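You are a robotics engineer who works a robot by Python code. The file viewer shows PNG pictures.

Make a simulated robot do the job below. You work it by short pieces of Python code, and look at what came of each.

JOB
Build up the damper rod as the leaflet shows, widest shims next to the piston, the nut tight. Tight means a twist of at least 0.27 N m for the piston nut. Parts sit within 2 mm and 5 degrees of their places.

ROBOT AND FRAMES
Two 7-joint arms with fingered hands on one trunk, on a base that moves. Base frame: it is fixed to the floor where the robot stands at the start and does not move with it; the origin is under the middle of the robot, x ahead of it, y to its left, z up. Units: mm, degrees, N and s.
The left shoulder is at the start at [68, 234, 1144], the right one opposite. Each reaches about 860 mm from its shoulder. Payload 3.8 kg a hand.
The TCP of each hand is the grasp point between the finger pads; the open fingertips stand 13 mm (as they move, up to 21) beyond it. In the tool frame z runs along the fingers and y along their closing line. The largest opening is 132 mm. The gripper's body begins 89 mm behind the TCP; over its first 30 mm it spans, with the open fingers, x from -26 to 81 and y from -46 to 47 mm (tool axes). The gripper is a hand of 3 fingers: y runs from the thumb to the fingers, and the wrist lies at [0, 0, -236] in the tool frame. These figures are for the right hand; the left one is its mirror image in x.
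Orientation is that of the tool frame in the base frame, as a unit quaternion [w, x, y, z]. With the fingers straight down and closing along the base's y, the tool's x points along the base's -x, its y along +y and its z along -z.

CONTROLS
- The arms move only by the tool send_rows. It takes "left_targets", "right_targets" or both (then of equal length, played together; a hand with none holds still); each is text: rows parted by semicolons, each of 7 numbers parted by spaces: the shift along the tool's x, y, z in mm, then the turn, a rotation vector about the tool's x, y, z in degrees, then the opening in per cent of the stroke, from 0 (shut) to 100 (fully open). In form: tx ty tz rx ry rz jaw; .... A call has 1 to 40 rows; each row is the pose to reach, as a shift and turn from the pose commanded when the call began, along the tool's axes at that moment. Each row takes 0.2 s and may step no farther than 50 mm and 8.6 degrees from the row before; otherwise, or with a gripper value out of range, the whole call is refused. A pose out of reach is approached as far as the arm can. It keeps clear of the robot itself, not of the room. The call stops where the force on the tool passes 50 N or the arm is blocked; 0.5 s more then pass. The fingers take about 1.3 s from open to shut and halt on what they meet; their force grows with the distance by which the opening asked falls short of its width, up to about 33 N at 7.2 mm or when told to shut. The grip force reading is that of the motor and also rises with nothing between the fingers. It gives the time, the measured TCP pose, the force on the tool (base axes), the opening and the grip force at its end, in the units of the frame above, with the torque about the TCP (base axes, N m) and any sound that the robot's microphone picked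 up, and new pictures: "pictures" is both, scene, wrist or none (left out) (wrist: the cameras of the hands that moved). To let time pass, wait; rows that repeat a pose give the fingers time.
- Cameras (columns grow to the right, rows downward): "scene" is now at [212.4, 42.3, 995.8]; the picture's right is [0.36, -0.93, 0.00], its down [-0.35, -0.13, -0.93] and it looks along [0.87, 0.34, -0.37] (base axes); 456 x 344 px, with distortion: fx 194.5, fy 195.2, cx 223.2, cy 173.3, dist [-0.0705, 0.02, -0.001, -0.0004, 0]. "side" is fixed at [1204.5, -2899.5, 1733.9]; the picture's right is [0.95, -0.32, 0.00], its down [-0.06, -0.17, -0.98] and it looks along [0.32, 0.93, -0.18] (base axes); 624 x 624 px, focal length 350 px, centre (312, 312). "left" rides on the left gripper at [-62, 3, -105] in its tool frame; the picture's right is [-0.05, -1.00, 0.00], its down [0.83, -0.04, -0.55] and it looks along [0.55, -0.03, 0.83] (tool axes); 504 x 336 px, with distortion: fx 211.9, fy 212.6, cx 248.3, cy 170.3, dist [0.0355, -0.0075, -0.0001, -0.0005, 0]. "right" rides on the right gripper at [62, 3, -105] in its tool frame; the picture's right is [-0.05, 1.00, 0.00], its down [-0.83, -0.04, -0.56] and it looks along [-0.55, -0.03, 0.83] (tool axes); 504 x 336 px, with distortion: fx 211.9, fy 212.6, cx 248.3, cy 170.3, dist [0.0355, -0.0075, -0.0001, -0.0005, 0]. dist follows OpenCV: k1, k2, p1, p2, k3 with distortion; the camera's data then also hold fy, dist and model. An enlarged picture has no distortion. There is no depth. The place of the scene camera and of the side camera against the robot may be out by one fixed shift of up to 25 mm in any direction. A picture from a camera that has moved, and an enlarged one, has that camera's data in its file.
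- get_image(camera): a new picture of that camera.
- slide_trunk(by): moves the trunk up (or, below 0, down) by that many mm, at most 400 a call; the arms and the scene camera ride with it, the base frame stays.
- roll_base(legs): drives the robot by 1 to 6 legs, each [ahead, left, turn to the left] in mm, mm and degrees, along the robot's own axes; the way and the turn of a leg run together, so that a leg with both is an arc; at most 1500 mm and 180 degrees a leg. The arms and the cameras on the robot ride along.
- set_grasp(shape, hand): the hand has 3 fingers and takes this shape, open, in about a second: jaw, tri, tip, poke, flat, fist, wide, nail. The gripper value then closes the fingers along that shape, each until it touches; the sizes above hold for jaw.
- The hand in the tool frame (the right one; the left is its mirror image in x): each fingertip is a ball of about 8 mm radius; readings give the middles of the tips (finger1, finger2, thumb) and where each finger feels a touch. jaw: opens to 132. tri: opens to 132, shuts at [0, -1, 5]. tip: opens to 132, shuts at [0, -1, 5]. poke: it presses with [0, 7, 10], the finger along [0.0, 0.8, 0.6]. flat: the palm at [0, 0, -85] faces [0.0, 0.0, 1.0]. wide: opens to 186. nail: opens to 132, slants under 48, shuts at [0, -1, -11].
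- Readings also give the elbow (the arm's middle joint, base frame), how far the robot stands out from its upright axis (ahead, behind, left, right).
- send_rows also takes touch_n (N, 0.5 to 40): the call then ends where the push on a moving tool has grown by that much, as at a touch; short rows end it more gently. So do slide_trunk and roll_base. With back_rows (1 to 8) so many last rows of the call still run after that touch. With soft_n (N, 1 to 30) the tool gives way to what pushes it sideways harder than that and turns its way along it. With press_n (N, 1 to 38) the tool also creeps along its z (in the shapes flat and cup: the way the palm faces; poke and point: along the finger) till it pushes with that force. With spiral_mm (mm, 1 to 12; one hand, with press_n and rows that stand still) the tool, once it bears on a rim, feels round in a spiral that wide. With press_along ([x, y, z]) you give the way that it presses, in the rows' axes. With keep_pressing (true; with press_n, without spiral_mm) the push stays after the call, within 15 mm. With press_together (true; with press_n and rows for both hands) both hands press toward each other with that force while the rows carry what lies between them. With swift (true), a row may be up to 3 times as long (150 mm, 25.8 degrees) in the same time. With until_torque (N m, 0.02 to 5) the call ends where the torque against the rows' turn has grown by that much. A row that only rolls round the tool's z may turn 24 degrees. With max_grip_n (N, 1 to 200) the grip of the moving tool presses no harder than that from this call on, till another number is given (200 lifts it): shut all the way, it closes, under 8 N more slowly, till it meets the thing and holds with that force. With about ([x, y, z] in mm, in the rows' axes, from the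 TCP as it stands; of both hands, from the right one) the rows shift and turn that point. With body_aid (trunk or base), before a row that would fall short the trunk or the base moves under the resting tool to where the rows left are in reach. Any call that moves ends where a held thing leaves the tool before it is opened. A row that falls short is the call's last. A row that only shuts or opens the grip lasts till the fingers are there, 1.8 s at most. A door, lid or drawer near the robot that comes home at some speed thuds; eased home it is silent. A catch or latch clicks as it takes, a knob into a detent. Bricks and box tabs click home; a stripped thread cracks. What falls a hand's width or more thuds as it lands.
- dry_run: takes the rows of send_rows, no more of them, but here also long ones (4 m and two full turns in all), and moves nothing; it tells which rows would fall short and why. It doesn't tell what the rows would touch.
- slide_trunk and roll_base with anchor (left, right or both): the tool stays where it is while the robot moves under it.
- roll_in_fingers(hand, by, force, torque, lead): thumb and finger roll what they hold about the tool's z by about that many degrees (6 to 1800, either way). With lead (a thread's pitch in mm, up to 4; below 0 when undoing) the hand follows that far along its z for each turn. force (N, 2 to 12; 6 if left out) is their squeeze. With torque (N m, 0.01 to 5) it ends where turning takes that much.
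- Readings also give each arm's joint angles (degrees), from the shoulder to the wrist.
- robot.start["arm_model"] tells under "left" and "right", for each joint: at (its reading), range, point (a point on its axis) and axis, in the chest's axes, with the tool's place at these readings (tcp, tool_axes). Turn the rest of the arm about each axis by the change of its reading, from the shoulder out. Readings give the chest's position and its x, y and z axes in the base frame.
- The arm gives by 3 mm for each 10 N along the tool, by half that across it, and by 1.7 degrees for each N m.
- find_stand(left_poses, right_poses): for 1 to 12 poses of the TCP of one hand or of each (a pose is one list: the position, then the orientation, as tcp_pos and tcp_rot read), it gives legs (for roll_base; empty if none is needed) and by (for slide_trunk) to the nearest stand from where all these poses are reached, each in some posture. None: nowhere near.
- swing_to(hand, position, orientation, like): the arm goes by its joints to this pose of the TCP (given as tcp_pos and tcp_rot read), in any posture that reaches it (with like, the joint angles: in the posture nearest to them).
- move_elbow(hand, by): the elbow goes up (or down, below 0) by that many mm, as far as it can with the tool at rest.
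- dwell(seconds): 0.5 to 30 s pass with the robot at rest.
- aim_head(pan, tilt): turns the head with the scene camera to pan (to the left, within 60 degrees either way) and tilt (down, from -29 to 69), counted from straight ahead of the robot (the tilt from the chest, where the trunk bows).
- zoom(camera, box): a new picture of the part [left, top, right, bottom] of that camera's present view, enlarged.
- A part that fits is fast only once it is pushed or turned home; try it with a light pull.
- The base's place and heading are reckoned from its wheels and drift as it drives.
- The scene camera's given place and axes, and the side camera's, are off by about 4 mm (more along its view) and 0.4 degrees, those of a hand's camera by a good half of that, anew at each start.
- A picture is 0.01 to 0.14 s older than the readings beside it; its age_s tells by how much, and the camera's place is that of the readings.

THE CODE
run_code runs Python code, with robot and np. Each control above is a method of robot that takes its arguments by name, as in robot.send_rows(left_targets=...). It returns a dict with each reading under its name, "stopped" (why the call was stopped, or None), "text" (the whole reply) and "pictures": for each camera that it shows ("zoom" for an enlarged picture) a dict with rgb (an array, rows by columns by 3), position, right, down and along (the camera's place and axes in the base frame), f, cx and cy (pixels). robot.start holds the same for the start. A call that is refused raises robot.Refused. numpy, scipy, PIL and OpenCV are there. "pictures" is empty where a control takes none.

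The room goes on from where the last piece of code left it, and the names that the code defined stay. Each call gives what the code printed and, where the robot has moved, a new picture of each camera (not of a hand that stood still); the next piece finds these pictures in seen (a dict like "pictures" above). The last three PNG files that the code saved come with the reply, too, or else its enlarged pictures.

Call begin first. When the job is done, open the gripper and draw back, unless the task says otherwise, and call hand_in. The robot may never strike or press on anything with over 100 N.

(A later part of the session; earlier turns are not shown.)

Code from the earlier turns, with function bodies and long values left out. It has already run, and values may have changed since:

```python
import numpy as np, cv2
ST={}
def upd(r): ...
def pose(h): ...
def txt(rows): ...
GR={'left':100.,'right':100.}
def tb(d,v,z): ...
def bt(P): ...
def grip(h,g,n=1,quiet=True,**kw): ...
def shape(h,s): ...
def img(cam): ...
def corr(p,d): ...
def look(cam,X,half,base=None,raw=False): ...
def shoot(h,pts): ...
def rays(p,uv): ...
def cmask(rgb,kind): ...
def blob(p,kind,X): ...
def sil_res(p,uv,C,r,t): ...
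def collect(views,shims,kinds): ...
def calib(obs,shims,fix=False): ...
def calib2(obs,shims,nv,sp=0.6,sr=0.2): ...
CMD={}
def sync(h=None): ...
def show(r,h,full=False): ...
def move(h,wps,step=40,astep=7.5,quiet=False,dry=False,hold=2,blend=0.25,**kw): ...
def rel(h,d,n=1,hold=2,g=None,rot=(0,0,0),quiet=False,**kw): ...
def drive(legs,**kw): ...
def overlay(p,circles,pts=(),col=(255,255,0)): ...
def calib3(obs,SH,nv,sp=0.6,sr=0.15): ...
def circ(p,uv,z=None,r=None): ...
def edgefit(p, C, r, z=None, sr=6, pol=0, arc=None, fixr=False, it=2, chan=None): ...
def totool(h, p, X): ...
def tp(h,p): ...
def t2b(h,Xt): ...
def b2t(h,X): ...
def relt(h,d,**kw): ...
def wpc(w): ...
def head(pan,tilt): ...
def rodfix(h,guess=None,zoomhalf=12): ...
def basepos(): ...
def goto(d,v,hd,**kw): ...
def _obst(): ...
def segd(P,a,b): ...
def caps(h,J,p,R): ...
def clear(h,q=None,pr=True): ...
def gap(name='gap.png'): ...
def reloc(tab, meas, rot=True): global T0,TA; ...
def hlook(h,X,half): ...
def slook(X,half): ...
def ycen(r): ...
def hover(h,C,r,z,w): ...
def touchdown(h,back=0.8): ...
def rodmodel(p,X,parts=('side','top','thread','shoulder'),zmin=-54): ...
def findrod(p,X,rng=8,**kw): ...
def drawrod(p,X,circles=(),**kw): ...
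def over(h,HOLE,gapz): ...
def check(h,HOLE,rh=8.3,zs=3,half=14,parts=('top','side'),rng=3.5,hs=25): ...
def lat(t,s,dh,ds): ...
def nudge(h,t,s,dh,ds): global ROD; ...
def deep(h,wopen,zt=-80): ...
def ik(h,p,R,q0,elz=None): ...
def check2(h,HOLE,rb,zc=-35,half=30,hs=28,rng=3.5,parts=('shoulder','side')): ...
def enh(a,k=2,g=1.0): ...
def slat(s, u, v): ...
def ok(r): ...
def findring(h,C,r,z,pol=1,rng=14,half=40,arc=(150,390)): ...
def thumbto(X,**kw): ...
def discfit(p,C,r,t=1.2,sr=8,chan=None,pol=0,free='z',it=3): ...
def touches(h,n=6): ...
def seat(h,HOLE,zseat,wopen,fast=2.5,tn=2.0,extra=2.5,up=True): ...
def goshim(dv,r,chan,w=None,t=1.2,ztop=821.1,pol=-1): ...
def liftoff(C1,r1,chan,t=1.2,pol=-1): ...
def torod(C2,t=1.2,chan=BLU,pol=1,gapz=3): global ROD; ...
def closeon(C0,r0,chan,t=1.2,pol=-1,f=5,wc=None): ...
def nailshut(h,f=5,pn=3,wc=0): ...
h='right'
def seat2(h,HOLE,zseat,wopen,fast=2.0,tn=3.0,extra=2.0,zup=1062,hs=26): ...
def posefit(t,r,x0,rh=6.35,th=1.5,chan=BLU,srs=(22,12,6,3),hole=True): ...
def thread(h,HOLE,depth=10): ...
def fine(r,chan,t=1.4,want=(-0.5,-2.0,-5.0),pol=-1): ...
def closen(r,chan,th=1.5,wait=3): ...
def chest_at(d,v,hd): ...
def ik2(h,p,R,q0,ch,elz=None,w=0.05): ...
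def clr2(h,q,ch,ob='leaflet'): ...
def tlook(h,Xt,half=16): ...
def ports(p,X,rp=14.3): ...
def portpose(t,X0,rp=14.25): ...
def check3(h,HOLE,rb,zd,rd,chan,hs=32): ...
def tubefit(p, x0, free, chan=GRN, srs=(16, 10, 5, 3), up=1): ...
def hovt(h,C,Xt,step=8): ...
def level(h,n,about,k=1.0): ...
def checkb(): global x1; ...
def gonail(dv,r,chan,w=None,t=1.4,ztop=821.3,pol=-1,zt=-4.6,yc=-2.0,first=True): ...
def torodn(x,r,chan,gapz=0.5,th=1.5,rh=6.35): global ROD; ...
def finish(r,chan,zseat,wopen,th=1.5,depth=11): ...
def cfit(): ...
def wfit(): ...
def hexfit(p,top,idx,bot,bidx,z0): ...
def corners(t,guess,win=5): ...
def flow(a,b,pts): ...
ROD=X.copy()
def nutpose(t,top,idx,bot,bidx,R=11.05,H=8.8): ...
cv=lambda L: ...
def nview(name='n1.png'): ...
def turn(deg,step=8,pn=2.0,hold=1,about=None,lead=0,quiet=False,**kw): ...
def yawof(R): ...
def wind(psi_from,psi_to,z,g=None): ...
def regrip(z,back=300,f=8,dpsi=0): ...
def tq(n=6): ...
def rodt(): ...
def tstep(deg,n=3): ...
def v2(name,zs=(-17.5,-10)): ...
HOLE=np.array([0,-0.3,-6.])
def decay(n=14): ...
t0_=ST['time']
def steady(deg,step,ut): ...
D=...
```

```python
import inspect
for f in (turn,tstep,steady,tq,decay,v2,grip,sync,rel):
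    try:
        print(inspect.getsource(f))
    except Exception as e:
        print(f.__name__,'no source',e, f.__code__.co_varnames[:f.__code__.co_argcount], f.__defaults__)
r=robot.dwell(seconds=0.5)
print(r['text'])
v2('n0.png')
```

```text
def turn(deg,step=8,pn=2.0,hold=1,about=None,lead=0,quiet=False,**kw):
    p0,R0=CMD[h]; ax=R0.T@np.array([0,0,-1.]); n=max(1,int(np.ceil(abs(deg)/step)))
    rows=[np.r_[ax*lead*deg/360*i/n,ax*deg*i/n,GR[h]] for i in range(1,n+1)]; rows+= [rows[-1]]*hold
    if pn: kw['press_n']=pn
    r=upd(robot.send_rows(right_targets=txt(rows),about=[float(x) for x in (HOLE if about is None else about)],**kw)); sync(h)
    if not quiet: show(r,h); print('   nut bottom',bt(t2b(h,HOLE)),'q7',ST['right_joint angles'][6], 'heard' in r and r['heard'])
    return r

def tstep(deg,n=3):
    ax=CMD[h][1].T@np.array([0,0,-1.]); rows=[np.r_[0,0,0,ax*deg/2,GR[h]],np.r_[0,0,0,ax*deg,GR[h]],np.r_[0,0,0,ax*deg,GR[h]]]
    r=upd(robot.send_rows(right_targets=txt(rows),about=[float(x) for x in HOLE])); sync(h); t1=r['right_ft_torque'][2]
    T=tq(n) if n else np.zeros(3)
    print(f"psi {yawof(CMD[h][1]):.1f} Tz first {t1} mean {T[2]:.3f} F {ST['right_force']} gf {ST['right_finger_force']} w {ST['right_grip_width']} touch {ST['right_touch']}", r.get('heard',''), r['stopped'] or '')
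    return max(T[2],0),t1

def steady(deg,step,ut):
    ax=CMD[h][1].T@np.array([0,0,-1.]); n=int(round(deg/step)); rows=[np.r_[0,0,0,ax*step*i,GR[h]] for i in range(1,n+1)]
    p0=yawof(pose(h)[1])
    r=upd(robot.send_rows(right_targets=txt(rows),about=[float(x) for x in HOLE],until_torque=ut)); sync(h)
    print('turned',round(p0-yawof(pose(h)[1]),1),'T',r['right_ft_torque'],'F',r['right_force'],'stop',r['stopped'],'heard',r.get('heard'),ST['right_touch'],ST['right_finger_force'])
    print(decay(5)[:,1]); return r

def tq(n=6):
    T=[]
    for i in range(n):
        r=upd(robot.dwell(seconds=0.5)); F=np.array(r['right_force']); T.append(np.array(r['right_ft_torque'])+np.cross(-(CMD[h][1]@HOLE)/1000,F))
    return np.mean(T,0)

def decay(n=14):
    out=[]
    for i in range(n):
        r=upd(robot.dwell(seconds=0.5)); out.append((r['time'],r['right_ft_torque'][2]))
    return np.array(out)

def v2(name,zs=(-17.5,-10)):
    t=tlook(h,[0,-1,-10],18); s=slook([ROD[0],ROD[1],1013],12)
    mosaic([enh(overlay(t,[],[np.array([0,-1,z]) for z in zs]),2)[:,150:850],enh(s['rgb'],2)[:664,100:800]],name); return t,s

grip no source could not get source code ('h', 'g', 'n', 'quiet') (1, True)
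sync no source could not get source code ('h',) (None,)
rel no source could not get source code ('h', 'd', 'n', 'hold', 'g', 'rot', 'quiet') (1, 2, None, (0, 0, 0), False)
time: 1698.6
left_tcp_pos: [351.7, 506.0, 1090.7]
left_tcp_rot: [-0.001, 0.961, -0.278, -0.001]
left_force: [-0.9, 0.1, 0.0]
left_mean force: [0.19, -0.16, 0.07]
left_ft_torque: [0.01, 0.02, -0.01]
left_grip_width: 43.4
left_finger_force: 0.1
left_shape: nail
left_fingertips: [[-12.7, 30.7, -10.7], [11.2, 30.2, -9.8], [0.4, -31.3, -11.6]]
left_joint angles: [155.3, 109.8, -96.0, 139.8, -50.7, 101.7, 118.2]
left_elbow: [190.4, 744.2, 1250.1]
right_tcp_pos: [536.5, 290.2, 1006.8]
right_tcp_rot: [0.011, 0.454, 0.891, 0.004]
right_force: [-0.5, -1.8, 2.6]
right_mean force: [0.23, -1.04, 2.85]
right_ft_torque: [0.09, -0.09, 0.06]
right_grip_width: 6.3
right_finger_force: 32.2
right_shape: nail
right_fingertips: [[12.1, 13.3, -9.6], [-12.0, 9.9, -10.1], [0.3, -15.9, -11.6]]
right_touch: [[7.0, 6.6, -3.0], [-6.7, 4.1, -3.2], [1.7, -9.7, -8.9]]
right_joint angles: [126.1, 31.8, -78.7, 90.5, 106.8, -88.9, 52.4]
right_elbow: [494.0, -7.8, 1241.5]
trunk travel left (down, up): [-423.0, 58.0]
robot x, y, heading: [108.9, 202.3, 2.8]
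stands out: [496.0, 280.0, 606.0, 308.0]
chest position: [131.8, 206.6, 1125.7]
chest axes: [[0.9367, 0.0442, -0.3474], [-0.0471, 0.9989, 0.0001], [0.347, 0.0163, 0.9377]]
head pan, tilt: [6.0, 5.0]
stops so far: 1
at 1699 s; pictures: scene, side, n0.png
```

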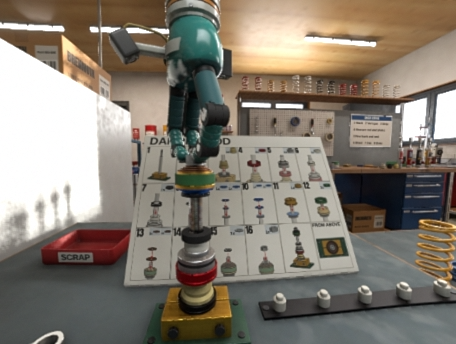

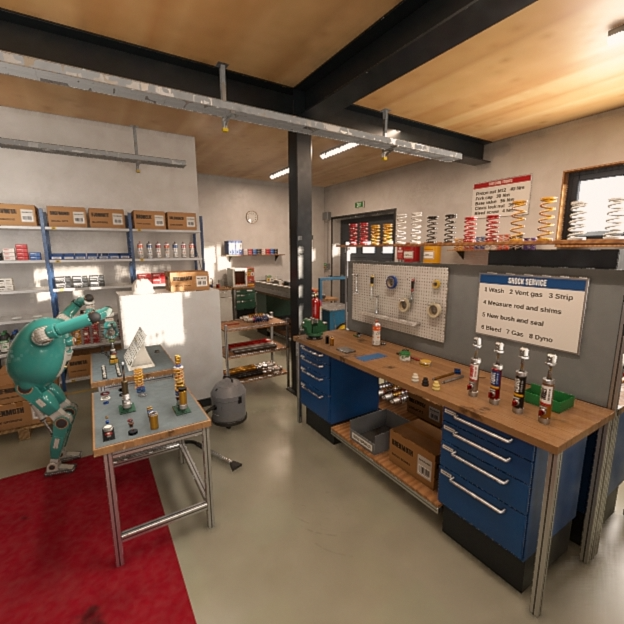

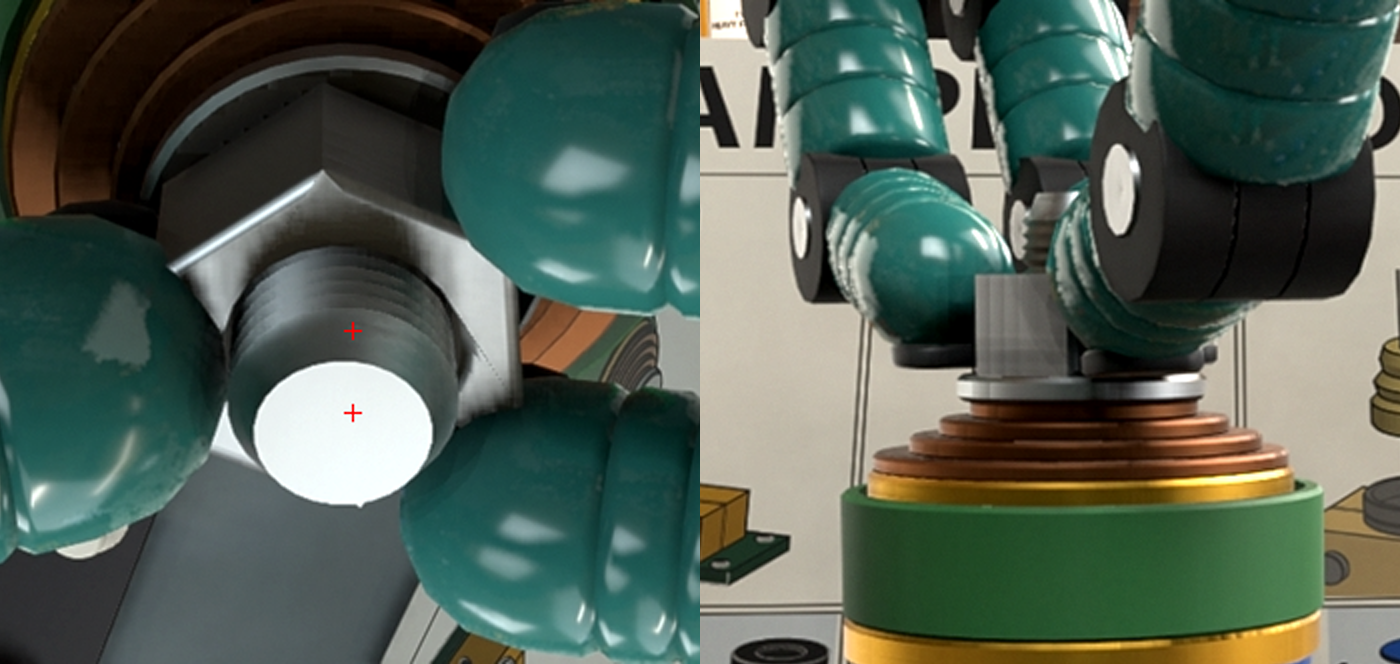

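```python
LOG=[]
def slowstep(deg=20,step=1.5,ut=0.5,wait=4):
    ax=CMD[h][1].T@np.array([0,0,-1.]); n=int(round(deg/step)); rows=[np.r_[0,0,0,ax*step*i,GR[h]] for i in range(1,n+1)]
    p0=yawof(pose(h)[1])
    r=upd(robot.send_rows(right_targets=txt(rows),about=[float(x) for x in HOLE],until_torque=ut)); sync(h)
    t1=r['right_ft_torque'][2]; st=r['stopped']; hd=r.get('heard')
    r2=upd(robot.dwell(seconds=wait))
    T=tq(6)
    psi=yawof(pose(h)[1])
    LOG.append((psi,t1,T[2]))
    print(f"psi {psi:.1f} turned {p0-psi:.1f} Tend {t1} plateau {T[2]:.3f} F {r2['right_mean force']} gf {ST['right_finger_force']} q7 {ST['right_joint angles'][6]} touch {ST['right_touch']} stop {st} heard {hd} {r2.get('heard')}")
    return t1,T[2],st,hd
for i in range(3):
    t1,pl,st,hd=slowstep(18)
    if st or hd or pl>0.25: break
v2('n1.png')
```

```text
psi -85.2 turned 18.2 Tend 0.35 plateau 0.115 F [0.77, -0.86, 3.16] gf 31.9 q7 70.6 touch [[6.9, 8.5, -2.6], [-7.4, 5.0, -2.8], [1.5, -9.7, -7.6]] stop None heard None None
psi -103.0 turned 17.8 Tend 0.43 plateau 0.118 F [0.01, -0.39, -0.03] gf 31.8 q7 87.9 touch [[7.1, 6.9, -3.3], [-7.2, 5.2, -3.1], [2.1, -10.2, -6.6]] stop None heard None None
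psi -121.2 turned 18.1 Tend 0.41 plateau 0.132 F [0.54, 1.76, 3.0] gf 32.1 q7 105.0 touch [[7.5, 6.5, -2.8], [-6.6, 6.1, -2.9], [2.5, -11.0, -7.9]] stop None heard None None
at 1731 s; pictures: scene, right, side, n1.png
```

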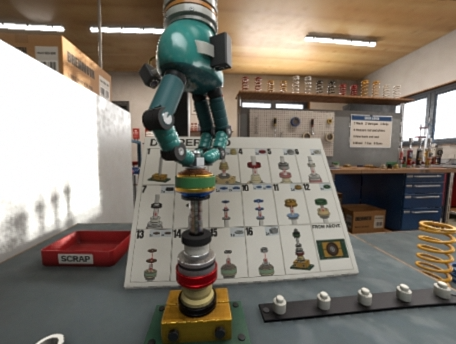

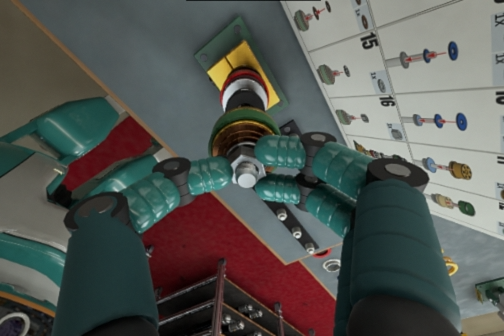

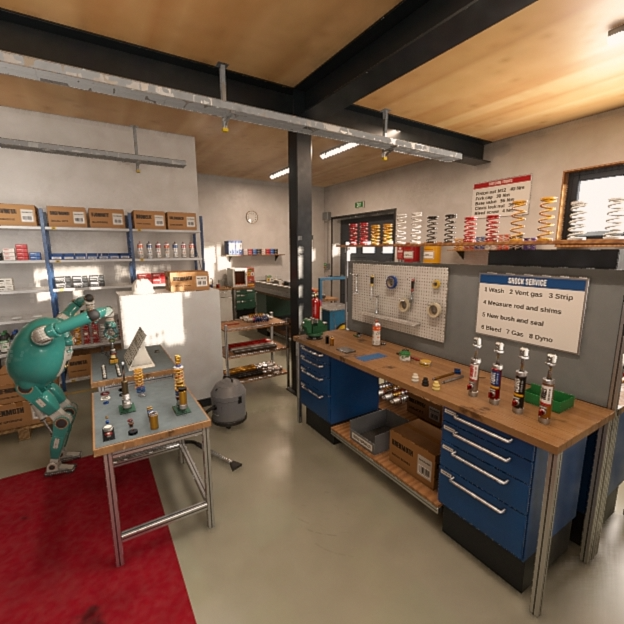

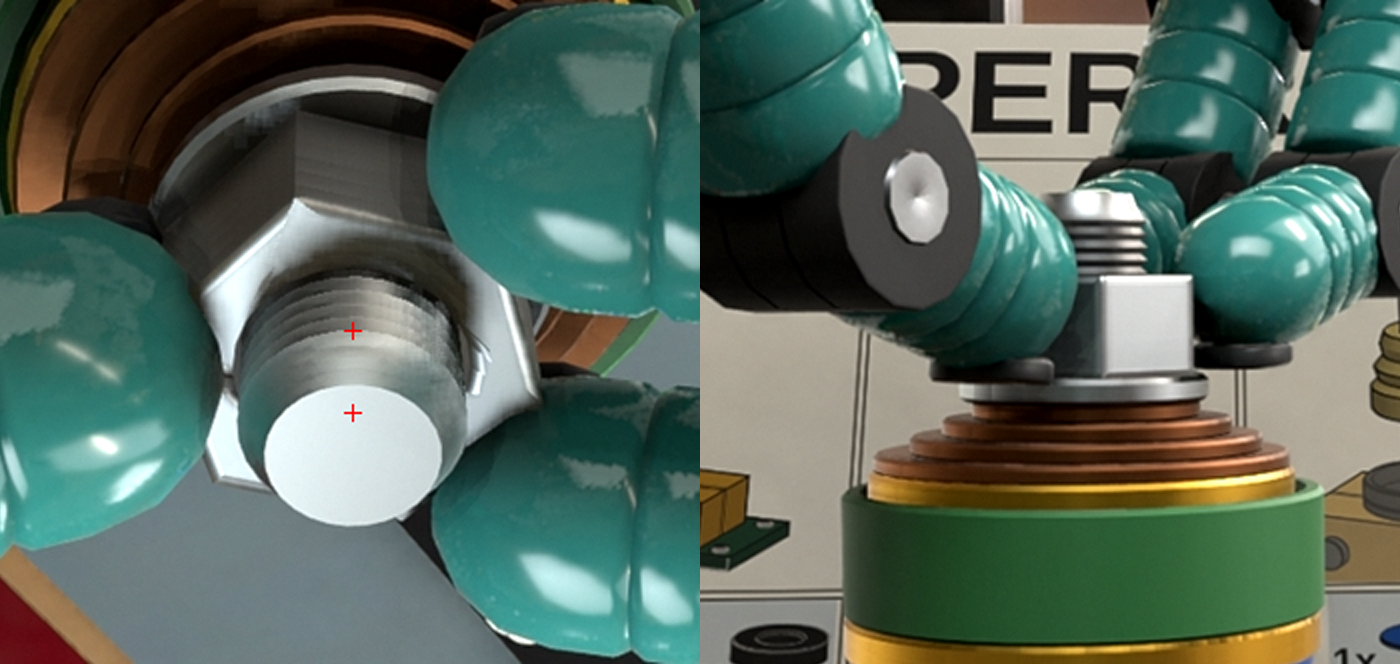

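```python
def nz(): return slook([ROD[0],ROD[1],1013],12)['rgb']
def hz(): return tlook(h,[0,-1,-10],18)['rgb']
A0=nz(); B0=hz()
ax=CMD[h][1].T@np.array([0,0,-1.])
rows=[np.r_[0,0,0,ax*0.3*i,GR[h]] for i in range(1,41)]
p0=yawof(pose(h)[1])
r=upd(robot.send_rows(right_targets=txt(rows),about=[float(x) for x in HOLE],until_torque=0.5)); sync(h)
print('turned',p0-yawof(pose(h)[1]),r['right_ft_torque'],r['stopped'],r.get('heard'),r['time'])
A1=nz(); B1=hz()
print(decay(10))
A2=nz(); B2=hz()
from PIL import Image
im=np.vstack([enh(A,2)[180:420,200:700] for A in (A0,A1,A2)])
im2=np.vstack([enh(B,2)[60:300,250:750] for B in (B0,B1,B2)])
Image.fromarray(np.hstack([im,im2]).astype(np.uint8)).save('n2.png')
```

```text
turned 11.353590636206093 [-0.02, -0.08, 0.31] None None 1739.1
[[1739.6     0.28]
 [1740.1     0.24]
 [1740.6     0.11]
 [1741.1     0.13]
 [1741.6     0.13]
 [1742.1     0.13]
 [1742.6     0.13]
 [1743.1     0.11]
 [1743.7     0.09]
 [1744.2     0.1 ]]
at 1744 s; pictures: scene, right, side, n2.png
```

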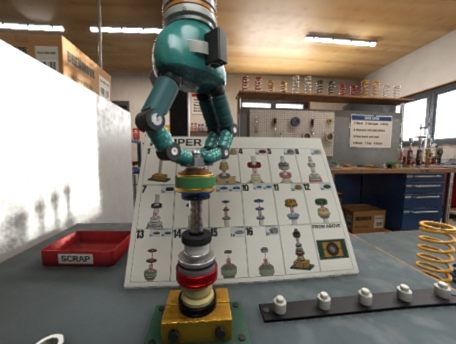

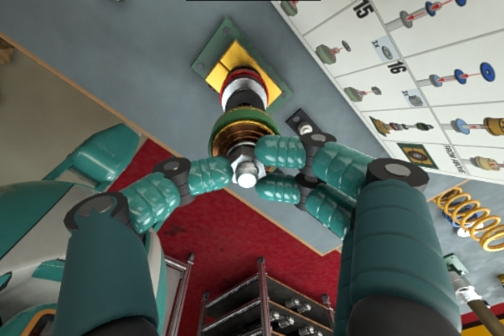

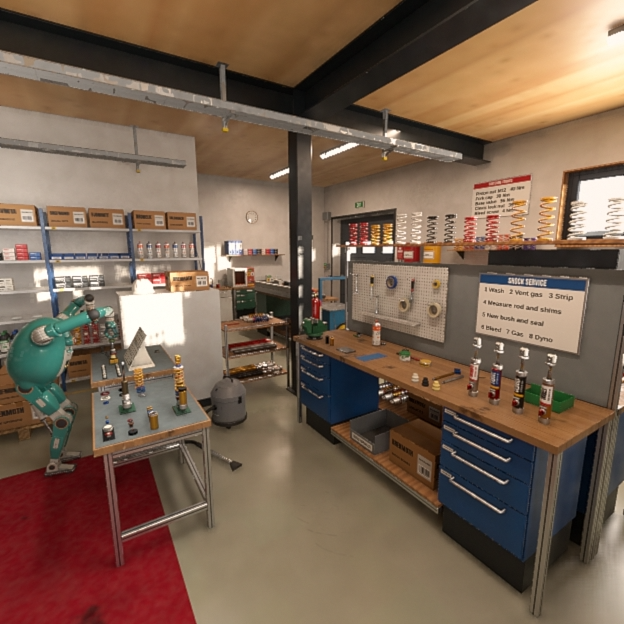

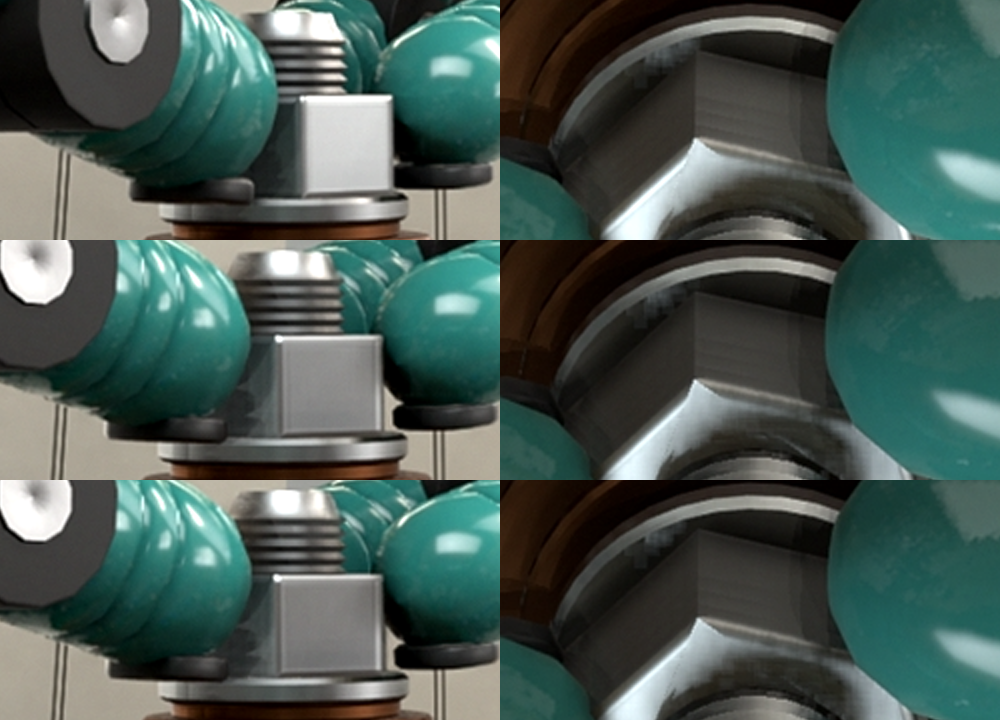

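```python
s=slook([ROD[0],ROD[1],995],13)
print({k:v for k,v in s.items() if k!='rgb'}, s['rgb'].shape)
print(bt(s['position']))
Image.fromarray(s['rgb']).save('n0.png')
s1=slook([ROD[0],ROD[1],1003],8)
Image.fromarray(s1['rgb']).save('n1.png')
s2=slook([ROD[0],ROD[1],975],8)
Image.fromarray(s2['rgb']).save('n2.png')
```

```text
{'position': array([ 318.53,  223.41, 1021.06]), 'right': array([ 0.15, -0.99,  0.  ]), 'down': array([-0.08, -0.01, -1.  ]), 'along': array([ 0.99,  0.15, -0.08]), 'f': 1155.7, 'cx': 406.8, 'cy': 136.5, 'age_s': 0.053} (347, 456, 3)
[ -53.22  399.04 1021.06]
at 1744 s; pictures: n0.png, n1.png, n2.png
```

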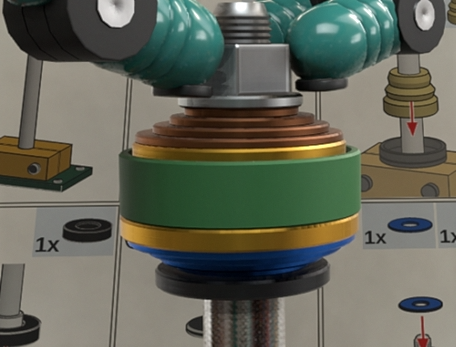

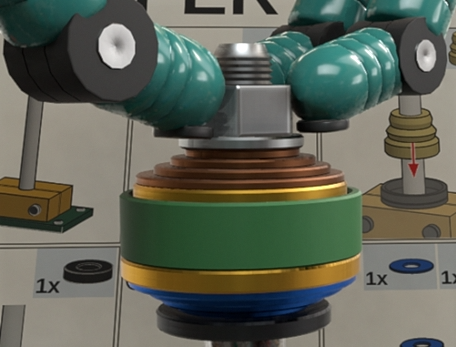

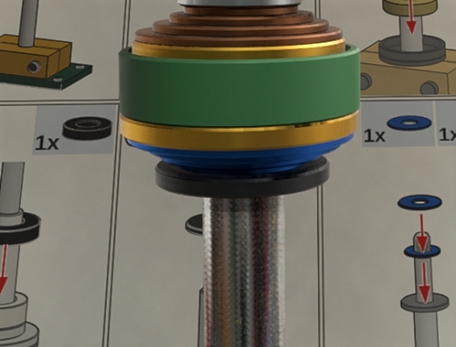

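```python
import cv2
ims=[]
for i in range(8):
    s=slook([ROD[0],ROD[1],998],13); ims.append(s['rgb'].astype(float))
M=np.mean(ims,0); SS=s
print(np.std(ims,0).mean())
big=cv2.resize(M,None,fx=4,fy=4,interpolation=cv2.INTER_CUBIC)
big=255*np.clip(big/255,0,1)**0.7
def proj(s,pb):
    d=np.array(pb)-s['position']; z=d@s['along']
    return np.array([s['cx']+s['f']*(d@s['right'])/z, s['cy']+s['f']*(d@s['down'])/z])
print(s['right'],s['down'],s['along'])
out=big[:,440:1500].astype(np.uint8).copy()
for z in range(966,1030,2):
    u=proj(s,tb([ROD[0],ROD[1],z]))
    y=int(round((u[1]+0.5)*4-0.5))
    cv2.line(out,(0,y),(30 if z%10 else 60,y),(255,0,0),1); 
    if z%10==0: cv2.putText(out,str(z),(62,y+5),cv2.FONT_HERSHEY_SIMPLEX,0.5,(255,0,0),1)
Image.fromarray(out).save('n0.png')
print(proj(s,tb([ROD[0],ROD[1],1000])),proj(s,tb([ROD[0],ROD[1],1010])))
```

```text
0.7569402102271368
[ 0.15 -0.99  0.  ] [-0.08 -0.01 -1.  ] [ 0.99  0.15 -0.08]
Traceback (most recent call last):
  File "code237", line 15, in <module>
    u=proj(s,tb([ROD[0],ROD[1],z]))
             ~~^^^^^^^^^^^^^^^^^^^
TypeError: tb() missing 2 required positional arguments: 'v' and 'z'
at 1744 s; pictures: 2703_zoom.png, 2705_zoom.png, 2707_zoom.png
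```

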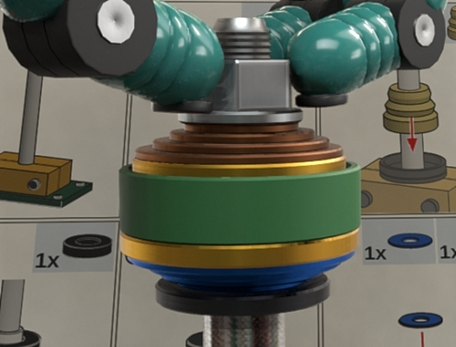

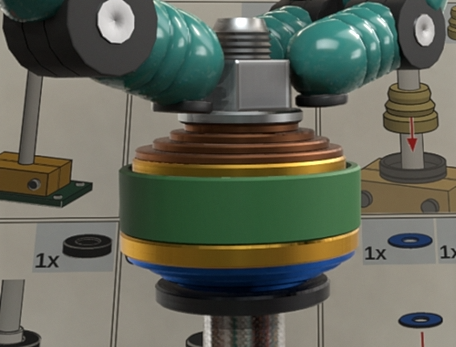

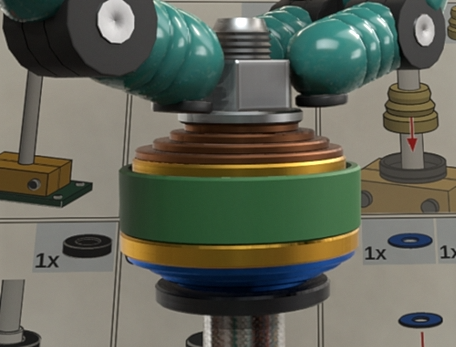

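```python
out=big[:,440:1500].astype(np.uint8).copy()
for z in range(966,1030,2):
    u=proj(s,tb(ROD[0],ROD[1],z))
    y=int(round((u[1]+0.5)*4-0.5))
    cv2.line(out,(0,y),(30 if z%10 else 60,y),(255,0,0),1); 
    if z%10==0: cv2.putText(out,str(z),(62,y+5),cv2.FONT_HERSHEY_SIMPLEX,0.5,(255,0,0),1)
Image.fromarray(out).save('n0.png')
print(proj(s,tb(ROD[0],ROD[1],1000)),proj(s,tb(ROD[0],ROD[1],1010)))
```

```text
[528.86  95.36] [529.04  75.87]
at 1744 s; pictures: n0.png
```

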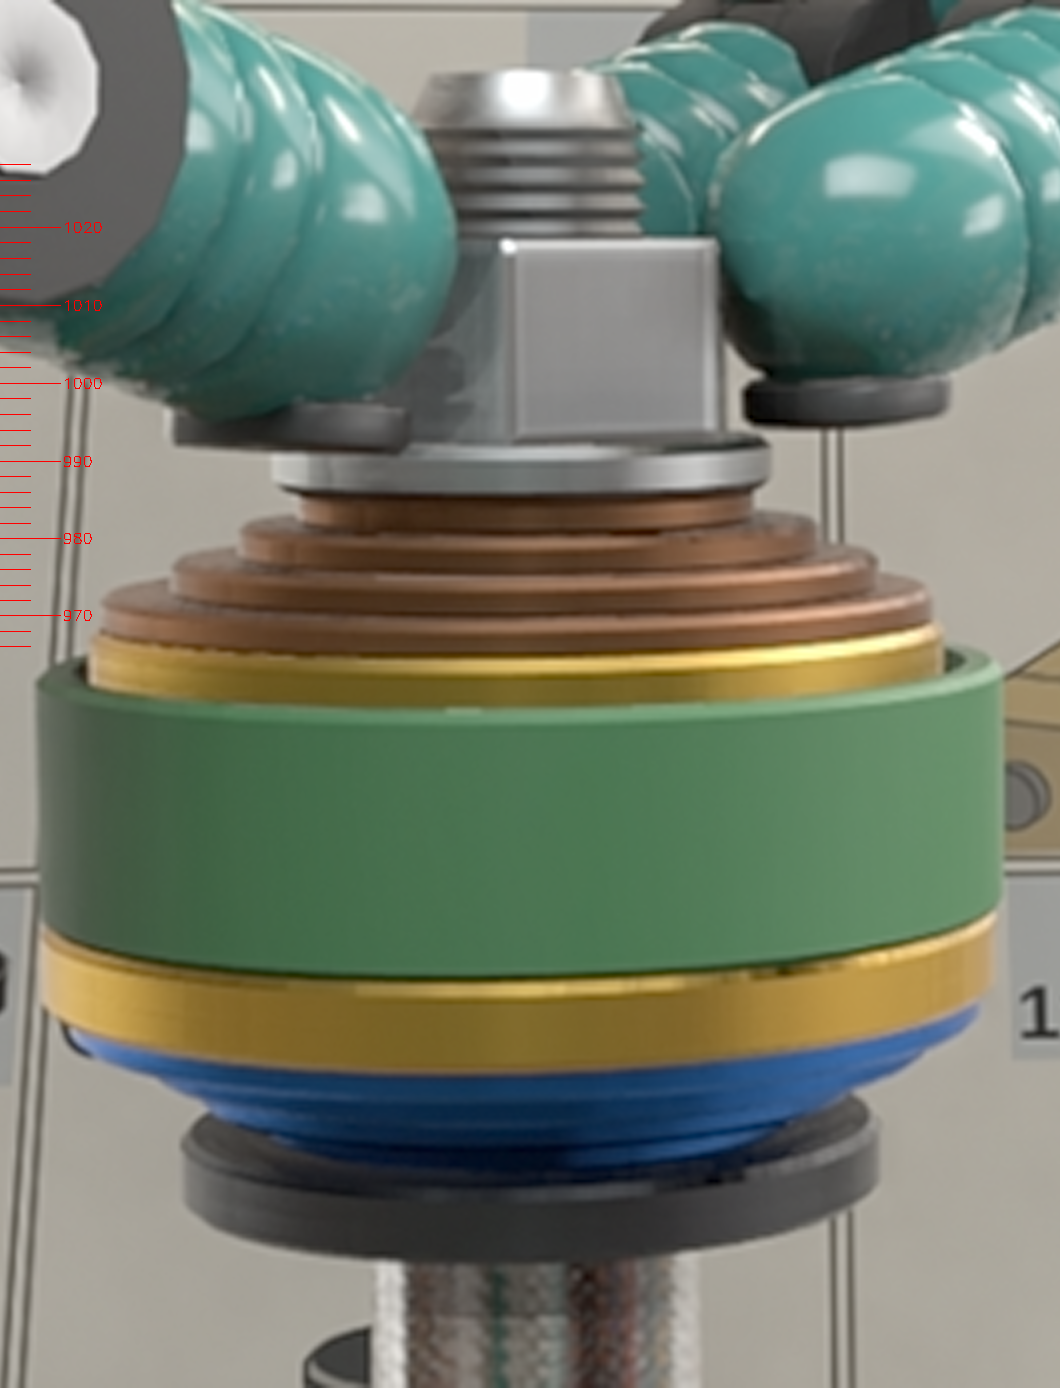

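```python
import os,glob
fs=sorted(glob.glob('*.png'),key=os.path.getmtime)
print(os.getcwd(),len(fs)); print(fs[-40:])
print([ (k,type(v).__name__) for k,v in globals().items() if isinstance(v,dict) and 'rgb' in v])
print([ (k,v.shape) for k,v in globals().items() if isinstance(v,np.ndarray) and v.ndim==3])
```

```text
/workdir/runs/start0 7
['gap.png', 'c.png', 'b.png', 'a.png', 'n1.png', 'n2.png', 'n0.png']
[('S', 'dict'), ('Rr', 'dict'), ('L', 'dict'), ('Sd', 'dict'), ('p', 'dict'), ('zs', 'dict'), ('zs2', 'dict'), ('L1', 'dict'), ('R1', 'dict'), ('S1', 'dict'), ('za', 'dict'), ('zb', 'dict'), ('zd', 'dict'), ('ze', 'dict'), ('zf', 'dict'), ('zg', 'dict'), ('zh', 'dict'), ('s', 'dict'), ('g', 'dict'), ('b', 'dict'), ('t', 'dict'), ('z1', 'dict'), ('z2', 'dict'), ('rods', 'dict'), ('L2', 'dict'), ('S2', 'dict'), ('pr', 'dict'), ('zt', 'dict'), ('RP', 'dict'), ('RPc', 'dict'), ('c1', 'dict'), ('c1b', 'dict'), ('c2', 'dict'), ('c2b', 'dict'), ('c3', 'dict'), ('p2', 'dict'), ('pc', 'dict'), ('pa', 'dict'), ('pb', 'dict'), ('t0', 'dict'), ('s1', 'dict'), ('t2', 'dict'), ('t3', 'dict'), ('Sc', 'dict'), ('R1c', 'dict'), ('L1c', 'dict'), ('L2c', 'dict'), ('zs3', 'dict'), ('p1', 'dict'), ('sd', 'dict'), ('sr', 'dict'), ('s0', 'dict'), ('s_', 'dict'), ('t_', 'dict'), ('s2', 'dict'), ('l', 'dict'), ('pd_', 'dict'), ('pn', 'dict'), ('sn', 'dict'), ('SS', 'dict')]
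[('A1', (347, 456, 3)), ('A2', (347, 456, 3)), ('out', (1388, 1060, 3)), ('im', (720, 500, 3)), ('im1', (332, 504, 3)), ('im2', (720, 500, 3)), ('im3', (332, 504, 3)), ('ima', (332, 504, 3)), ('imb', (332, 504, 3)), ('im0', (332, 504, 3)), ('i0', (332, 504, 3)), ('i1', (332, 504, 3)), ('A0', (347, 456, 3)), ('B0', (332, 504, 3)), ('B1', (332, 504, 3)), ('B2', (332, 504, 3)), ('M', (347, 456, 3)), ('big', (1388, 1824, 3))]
at 1744 s; pictures: none, as the robot has not moved
```

```python
c=[]
for k in ('sd','sr','s0','s_','s2','sn','t_','l','pd_','pn'):
    v=globals()[k]; print(k,v['rgb'].shape,v['position'],v['f'])
    im_=cv2.resize(v['rgb'],(456,347)).copy(); cv2.putText(im_,k,(5,25),cv2.FONT_HERSHEY_SIMPLEX,1,(255,0,0),2); c.append(im_)
c+= [np.zeros_like(c[0])]*2
Image.fromarray(np.vstack([np.hstack(c[i:i+3]) for i in range(0,12,3)])).save('n1.png')
for n_ in ('gap.png','a.png'):
    print(n_,Image.open(n_).size)
Image.open('gap.png').save('n2.png'); Image.open('a.png').save('n0.png')
```

```text
sd (624, 624, 3) [ 1204.5 -2899.7  1733.9] 2102.3
sr (347, 456, 3) [ 399.13  230.21 1016.76] 796.9
s0 (347, 456, 3) [ 380.93  230.21 1019.56] 898.4
s_ (347, 456, 3) [ 317.83  222.91 1018.06] 1155.7
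s2 (347, 456, 3) [ 318.53  223.41 1021.06] 1153.0
sn (347, 456, 3) [352.53 182.21 927.16] 1100.2
t_ (332, 504, 3) [  62.53    3.11 -105.03] 1052.7
l (332, 504, 3) [ 353.21  540.86 1200.35] 1234.2
pd_ (332, 504, 3) [936.09  82.16 945.02] 787.1
pn (332, 504, 3) [461.11 114.66 945.56] 1236.0
gap.png (624, 624)
a.png (1512, 520)
at 1744 s; pictures: n1.png, n2.png, n0.png
```

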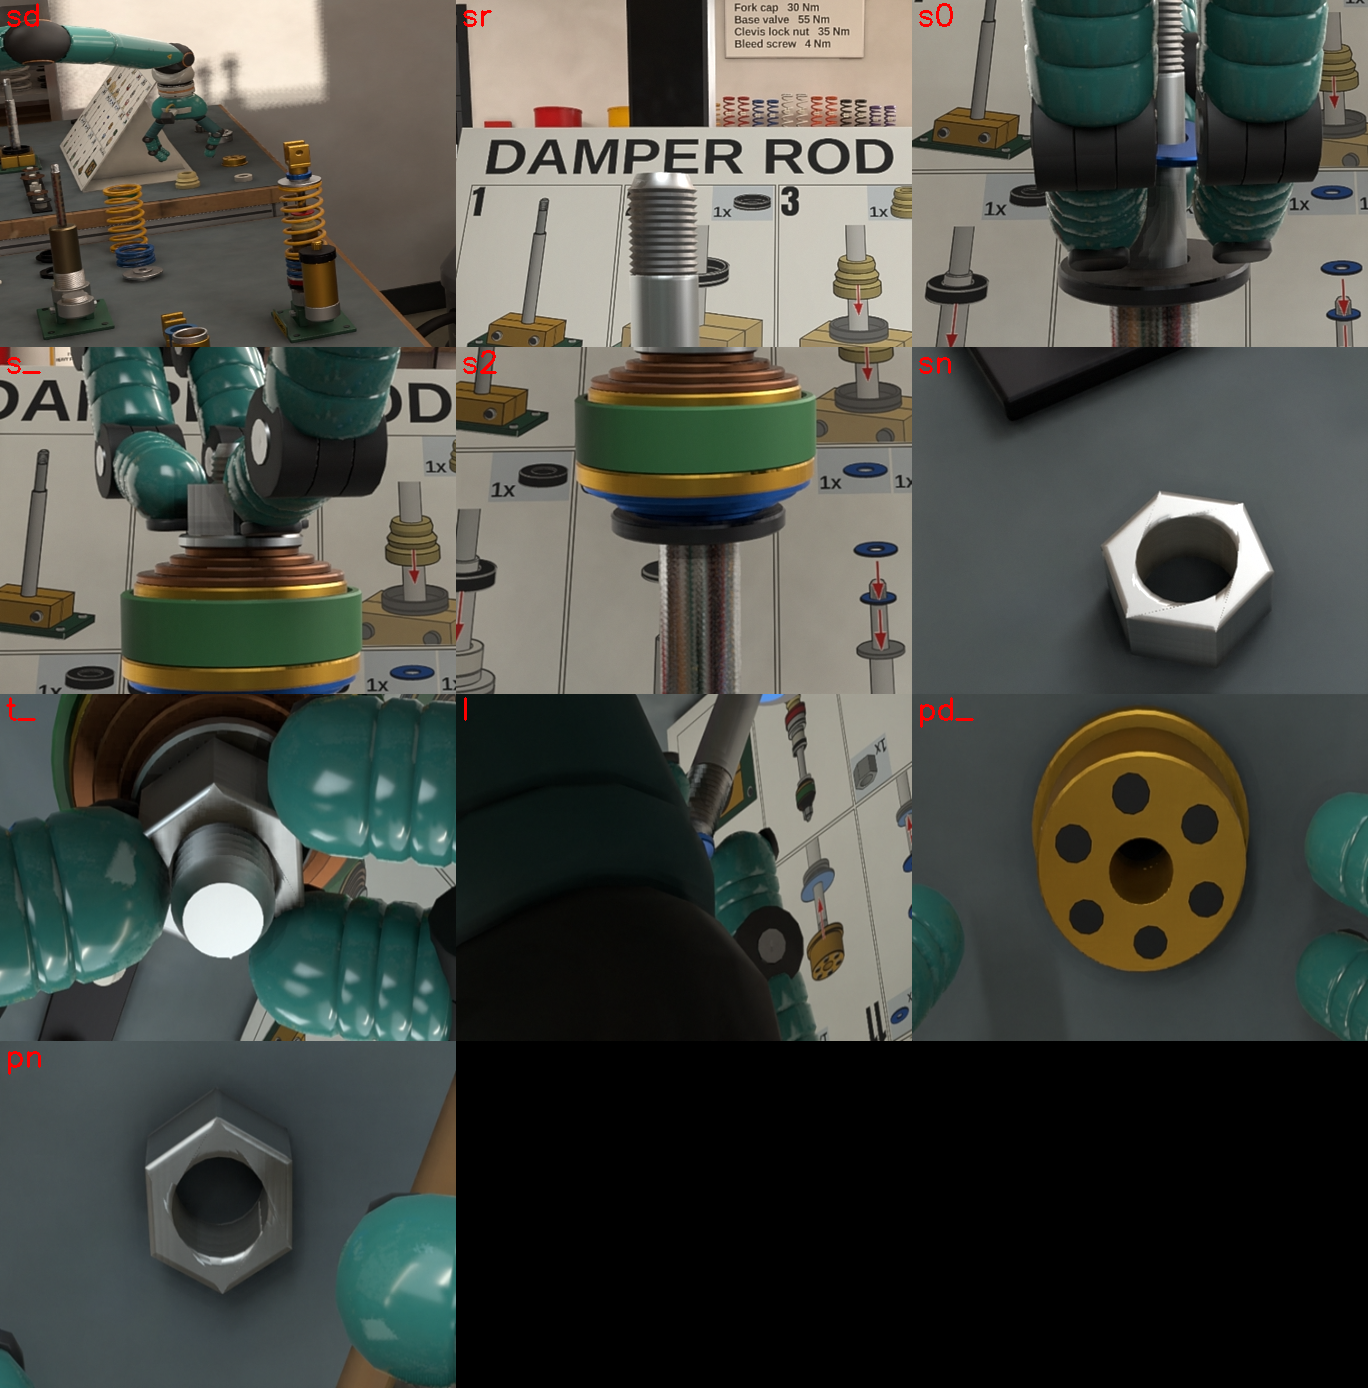

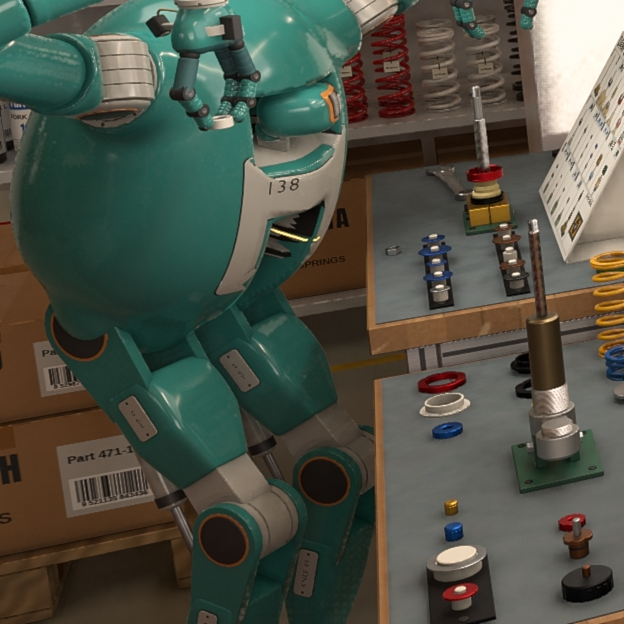

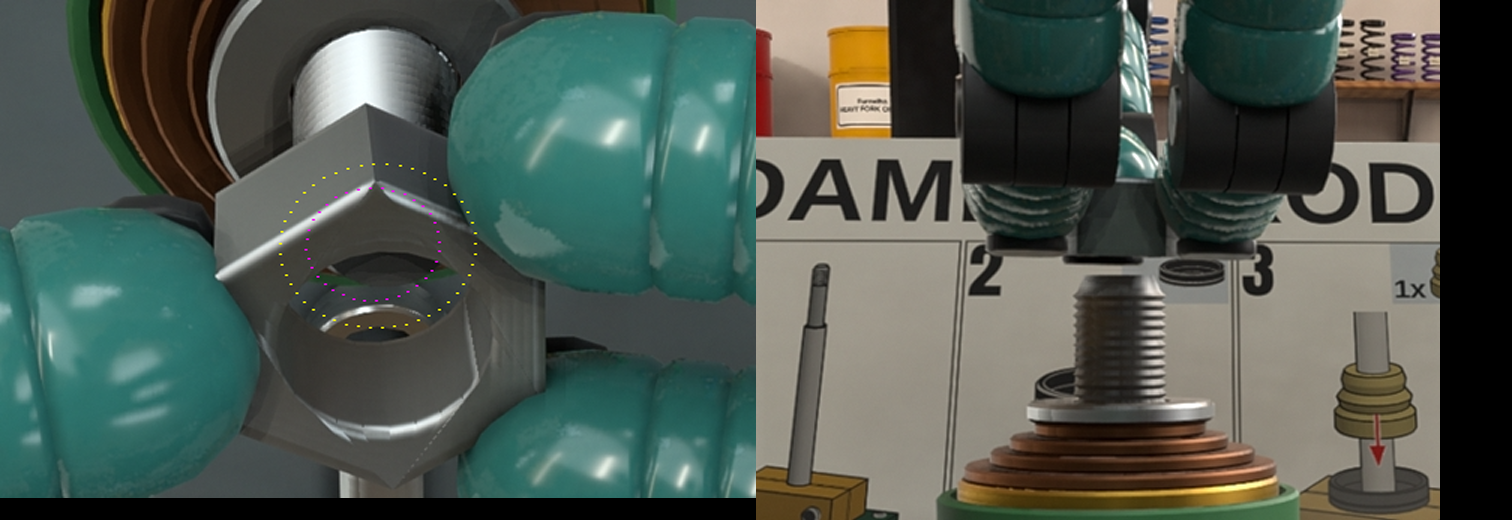

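```python
Aold=np.array(Image.open('a.png').convert('RGB'))
k=965/362.
crop=Aold[245:520,920:1320]
old=cv2.resize(crop,None,fx=k,fy=k,interpolation=cv2.INTER_CUBIC)
old=(255*(old/255.)**0.8).astype(np.uint8)
new=big[:,440:1500].astype(np.uint8)
H=min(old.shape[0],760)
left=np.hstack([old[:H,:700],new[:H,:700]]).copy()
for y in range(0,H,50):
    cv2.line(left,(0,y),(20,y),(255,0,0),1); cv2.line(left,(690,y),(710,y),(255,0,0),1); cv2.putText(left,str(y),(22,y+5),cv2.FONT_HERSHEY_SIMPLEX,0.5,(255,0,0),1)
Image.fromarray(left).save('n0.png')
right=np.hstack([old[:H,360:1060],new[:H,360:1060]]).copy()
for y in range(0,H,50):
    cv2.line(right,(0,y),(20,y),(255,0,0),1); cv2.line(right,(690,y),(710,y),(255,0,0),1); cv2.putText(right,str(y),(22,y+5),cv2.FONT_HERSHEY_SIMPLEX,0.5,(255,0,0),1)
Image.fromarray(right).save('n1.png')
```

```text
at 1744 s; pictures: n0.png, n1.png
```

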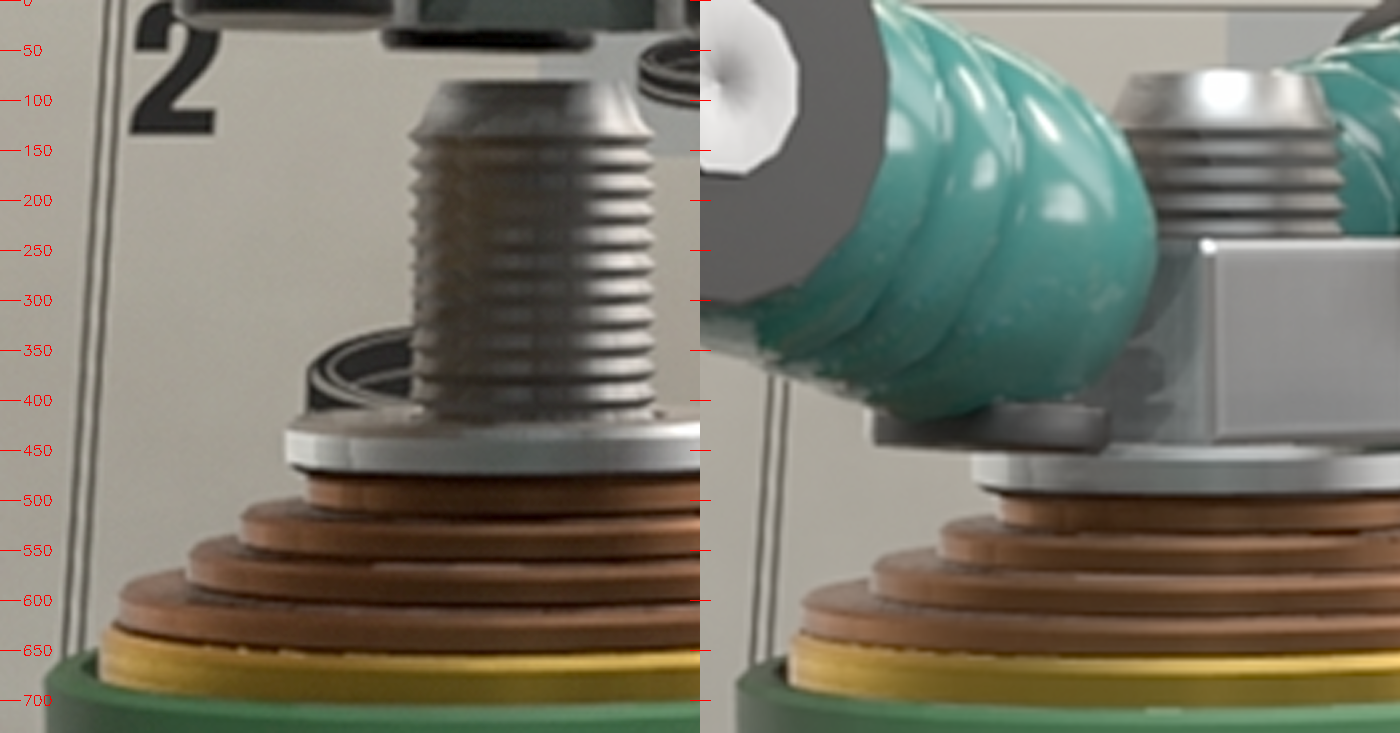

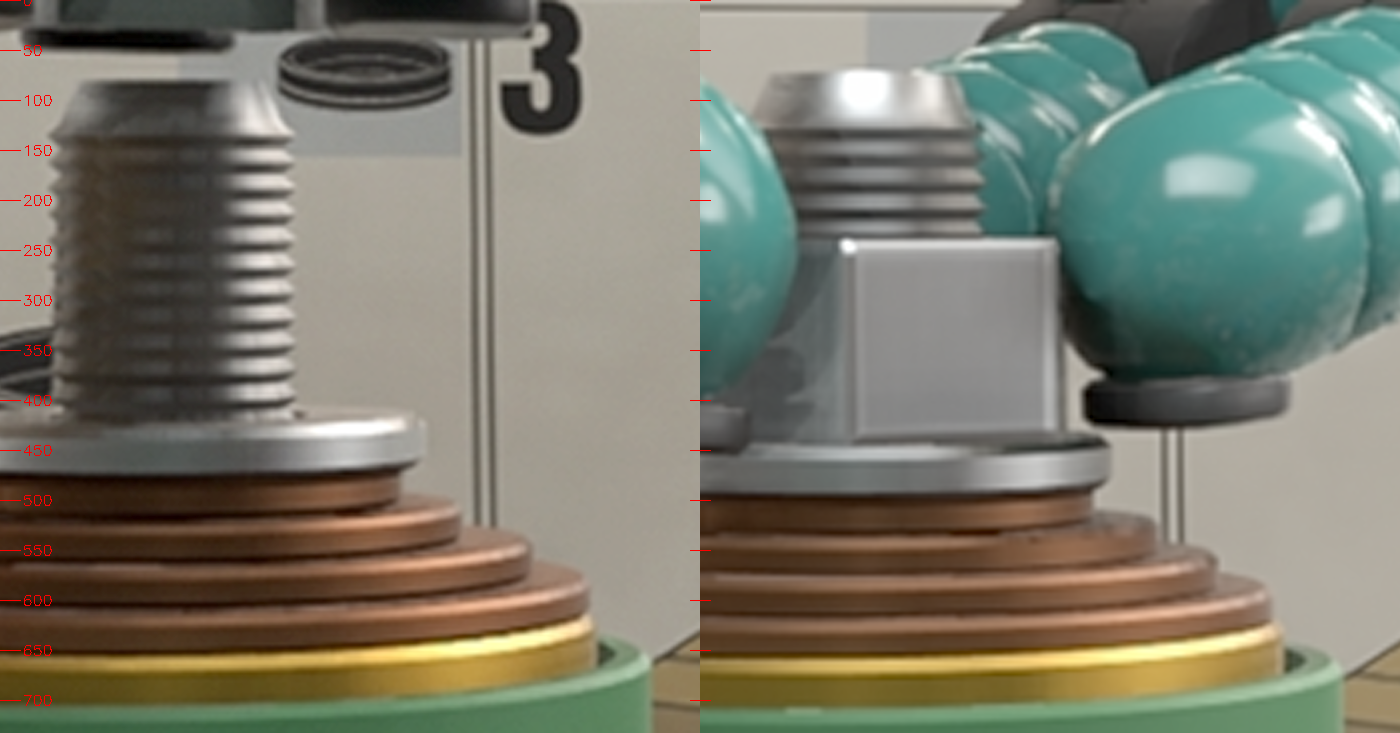

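```python
def crawl(deg,step,ut=0.55):
    ax=CMD[h][1].T@np.array([0,0,-1.]); n=int(round(abs(deg)/step)); rows=[np.r_[0,0,0,ax*deg*i/n,GR[h]] for i in range(1,n+1)]
    p0=yawof(pose(h)[1])
    r=upd(robot.send_rows(right_targets=txt(rows),about=[float(x) for x in HOLE],until_torque=ut)); sync(h)
    print('turned',round(p0-yawof(pose(h)[1]),2),r['right_ft_torque'],r['stopped'],r.get('heard'),r['time'])
    return r
A=[nz()]
for i in range(3):
    crawl(-2,0.5)
    d=decay(14)[:,1]; print(d, d[6:].mean().round(3))
    A.append(nz())
Image.fromarray(np.vstack([enh(a,2)[180:420,200:700] for a in A]).astype(np.uint8)).save('n2.png')
```

```text
turned -1.85 [-0.07, -0.1, 0.06] None None 1745.1
[0.06 0.05 0.08 0.03 0.04 0.03 0.07 0.04 0.07 0.07 0.05 0.04 0.03 0.07] 0.055
turned -1.84 [-0.03, -0.15, 0.0] None None 1753.5
[0.01 0.   0.05 0.02 0.03 0.06 0.07 0.02 0.03 0.01 0.04 0.05 0.03 0.06] 0.039
turned -2.42 [-0.03, -0.15, -0.05] None None 1761.9
[-0.04 -0.01 -0.01 -0.06 -0.02 -0.06 -0.04  0.01 -0.04 -0.02 -0.05 -0.03 -0.03 -0.03] -0.029
at 1769 s; pictures: scene, right, side, n2.png
```

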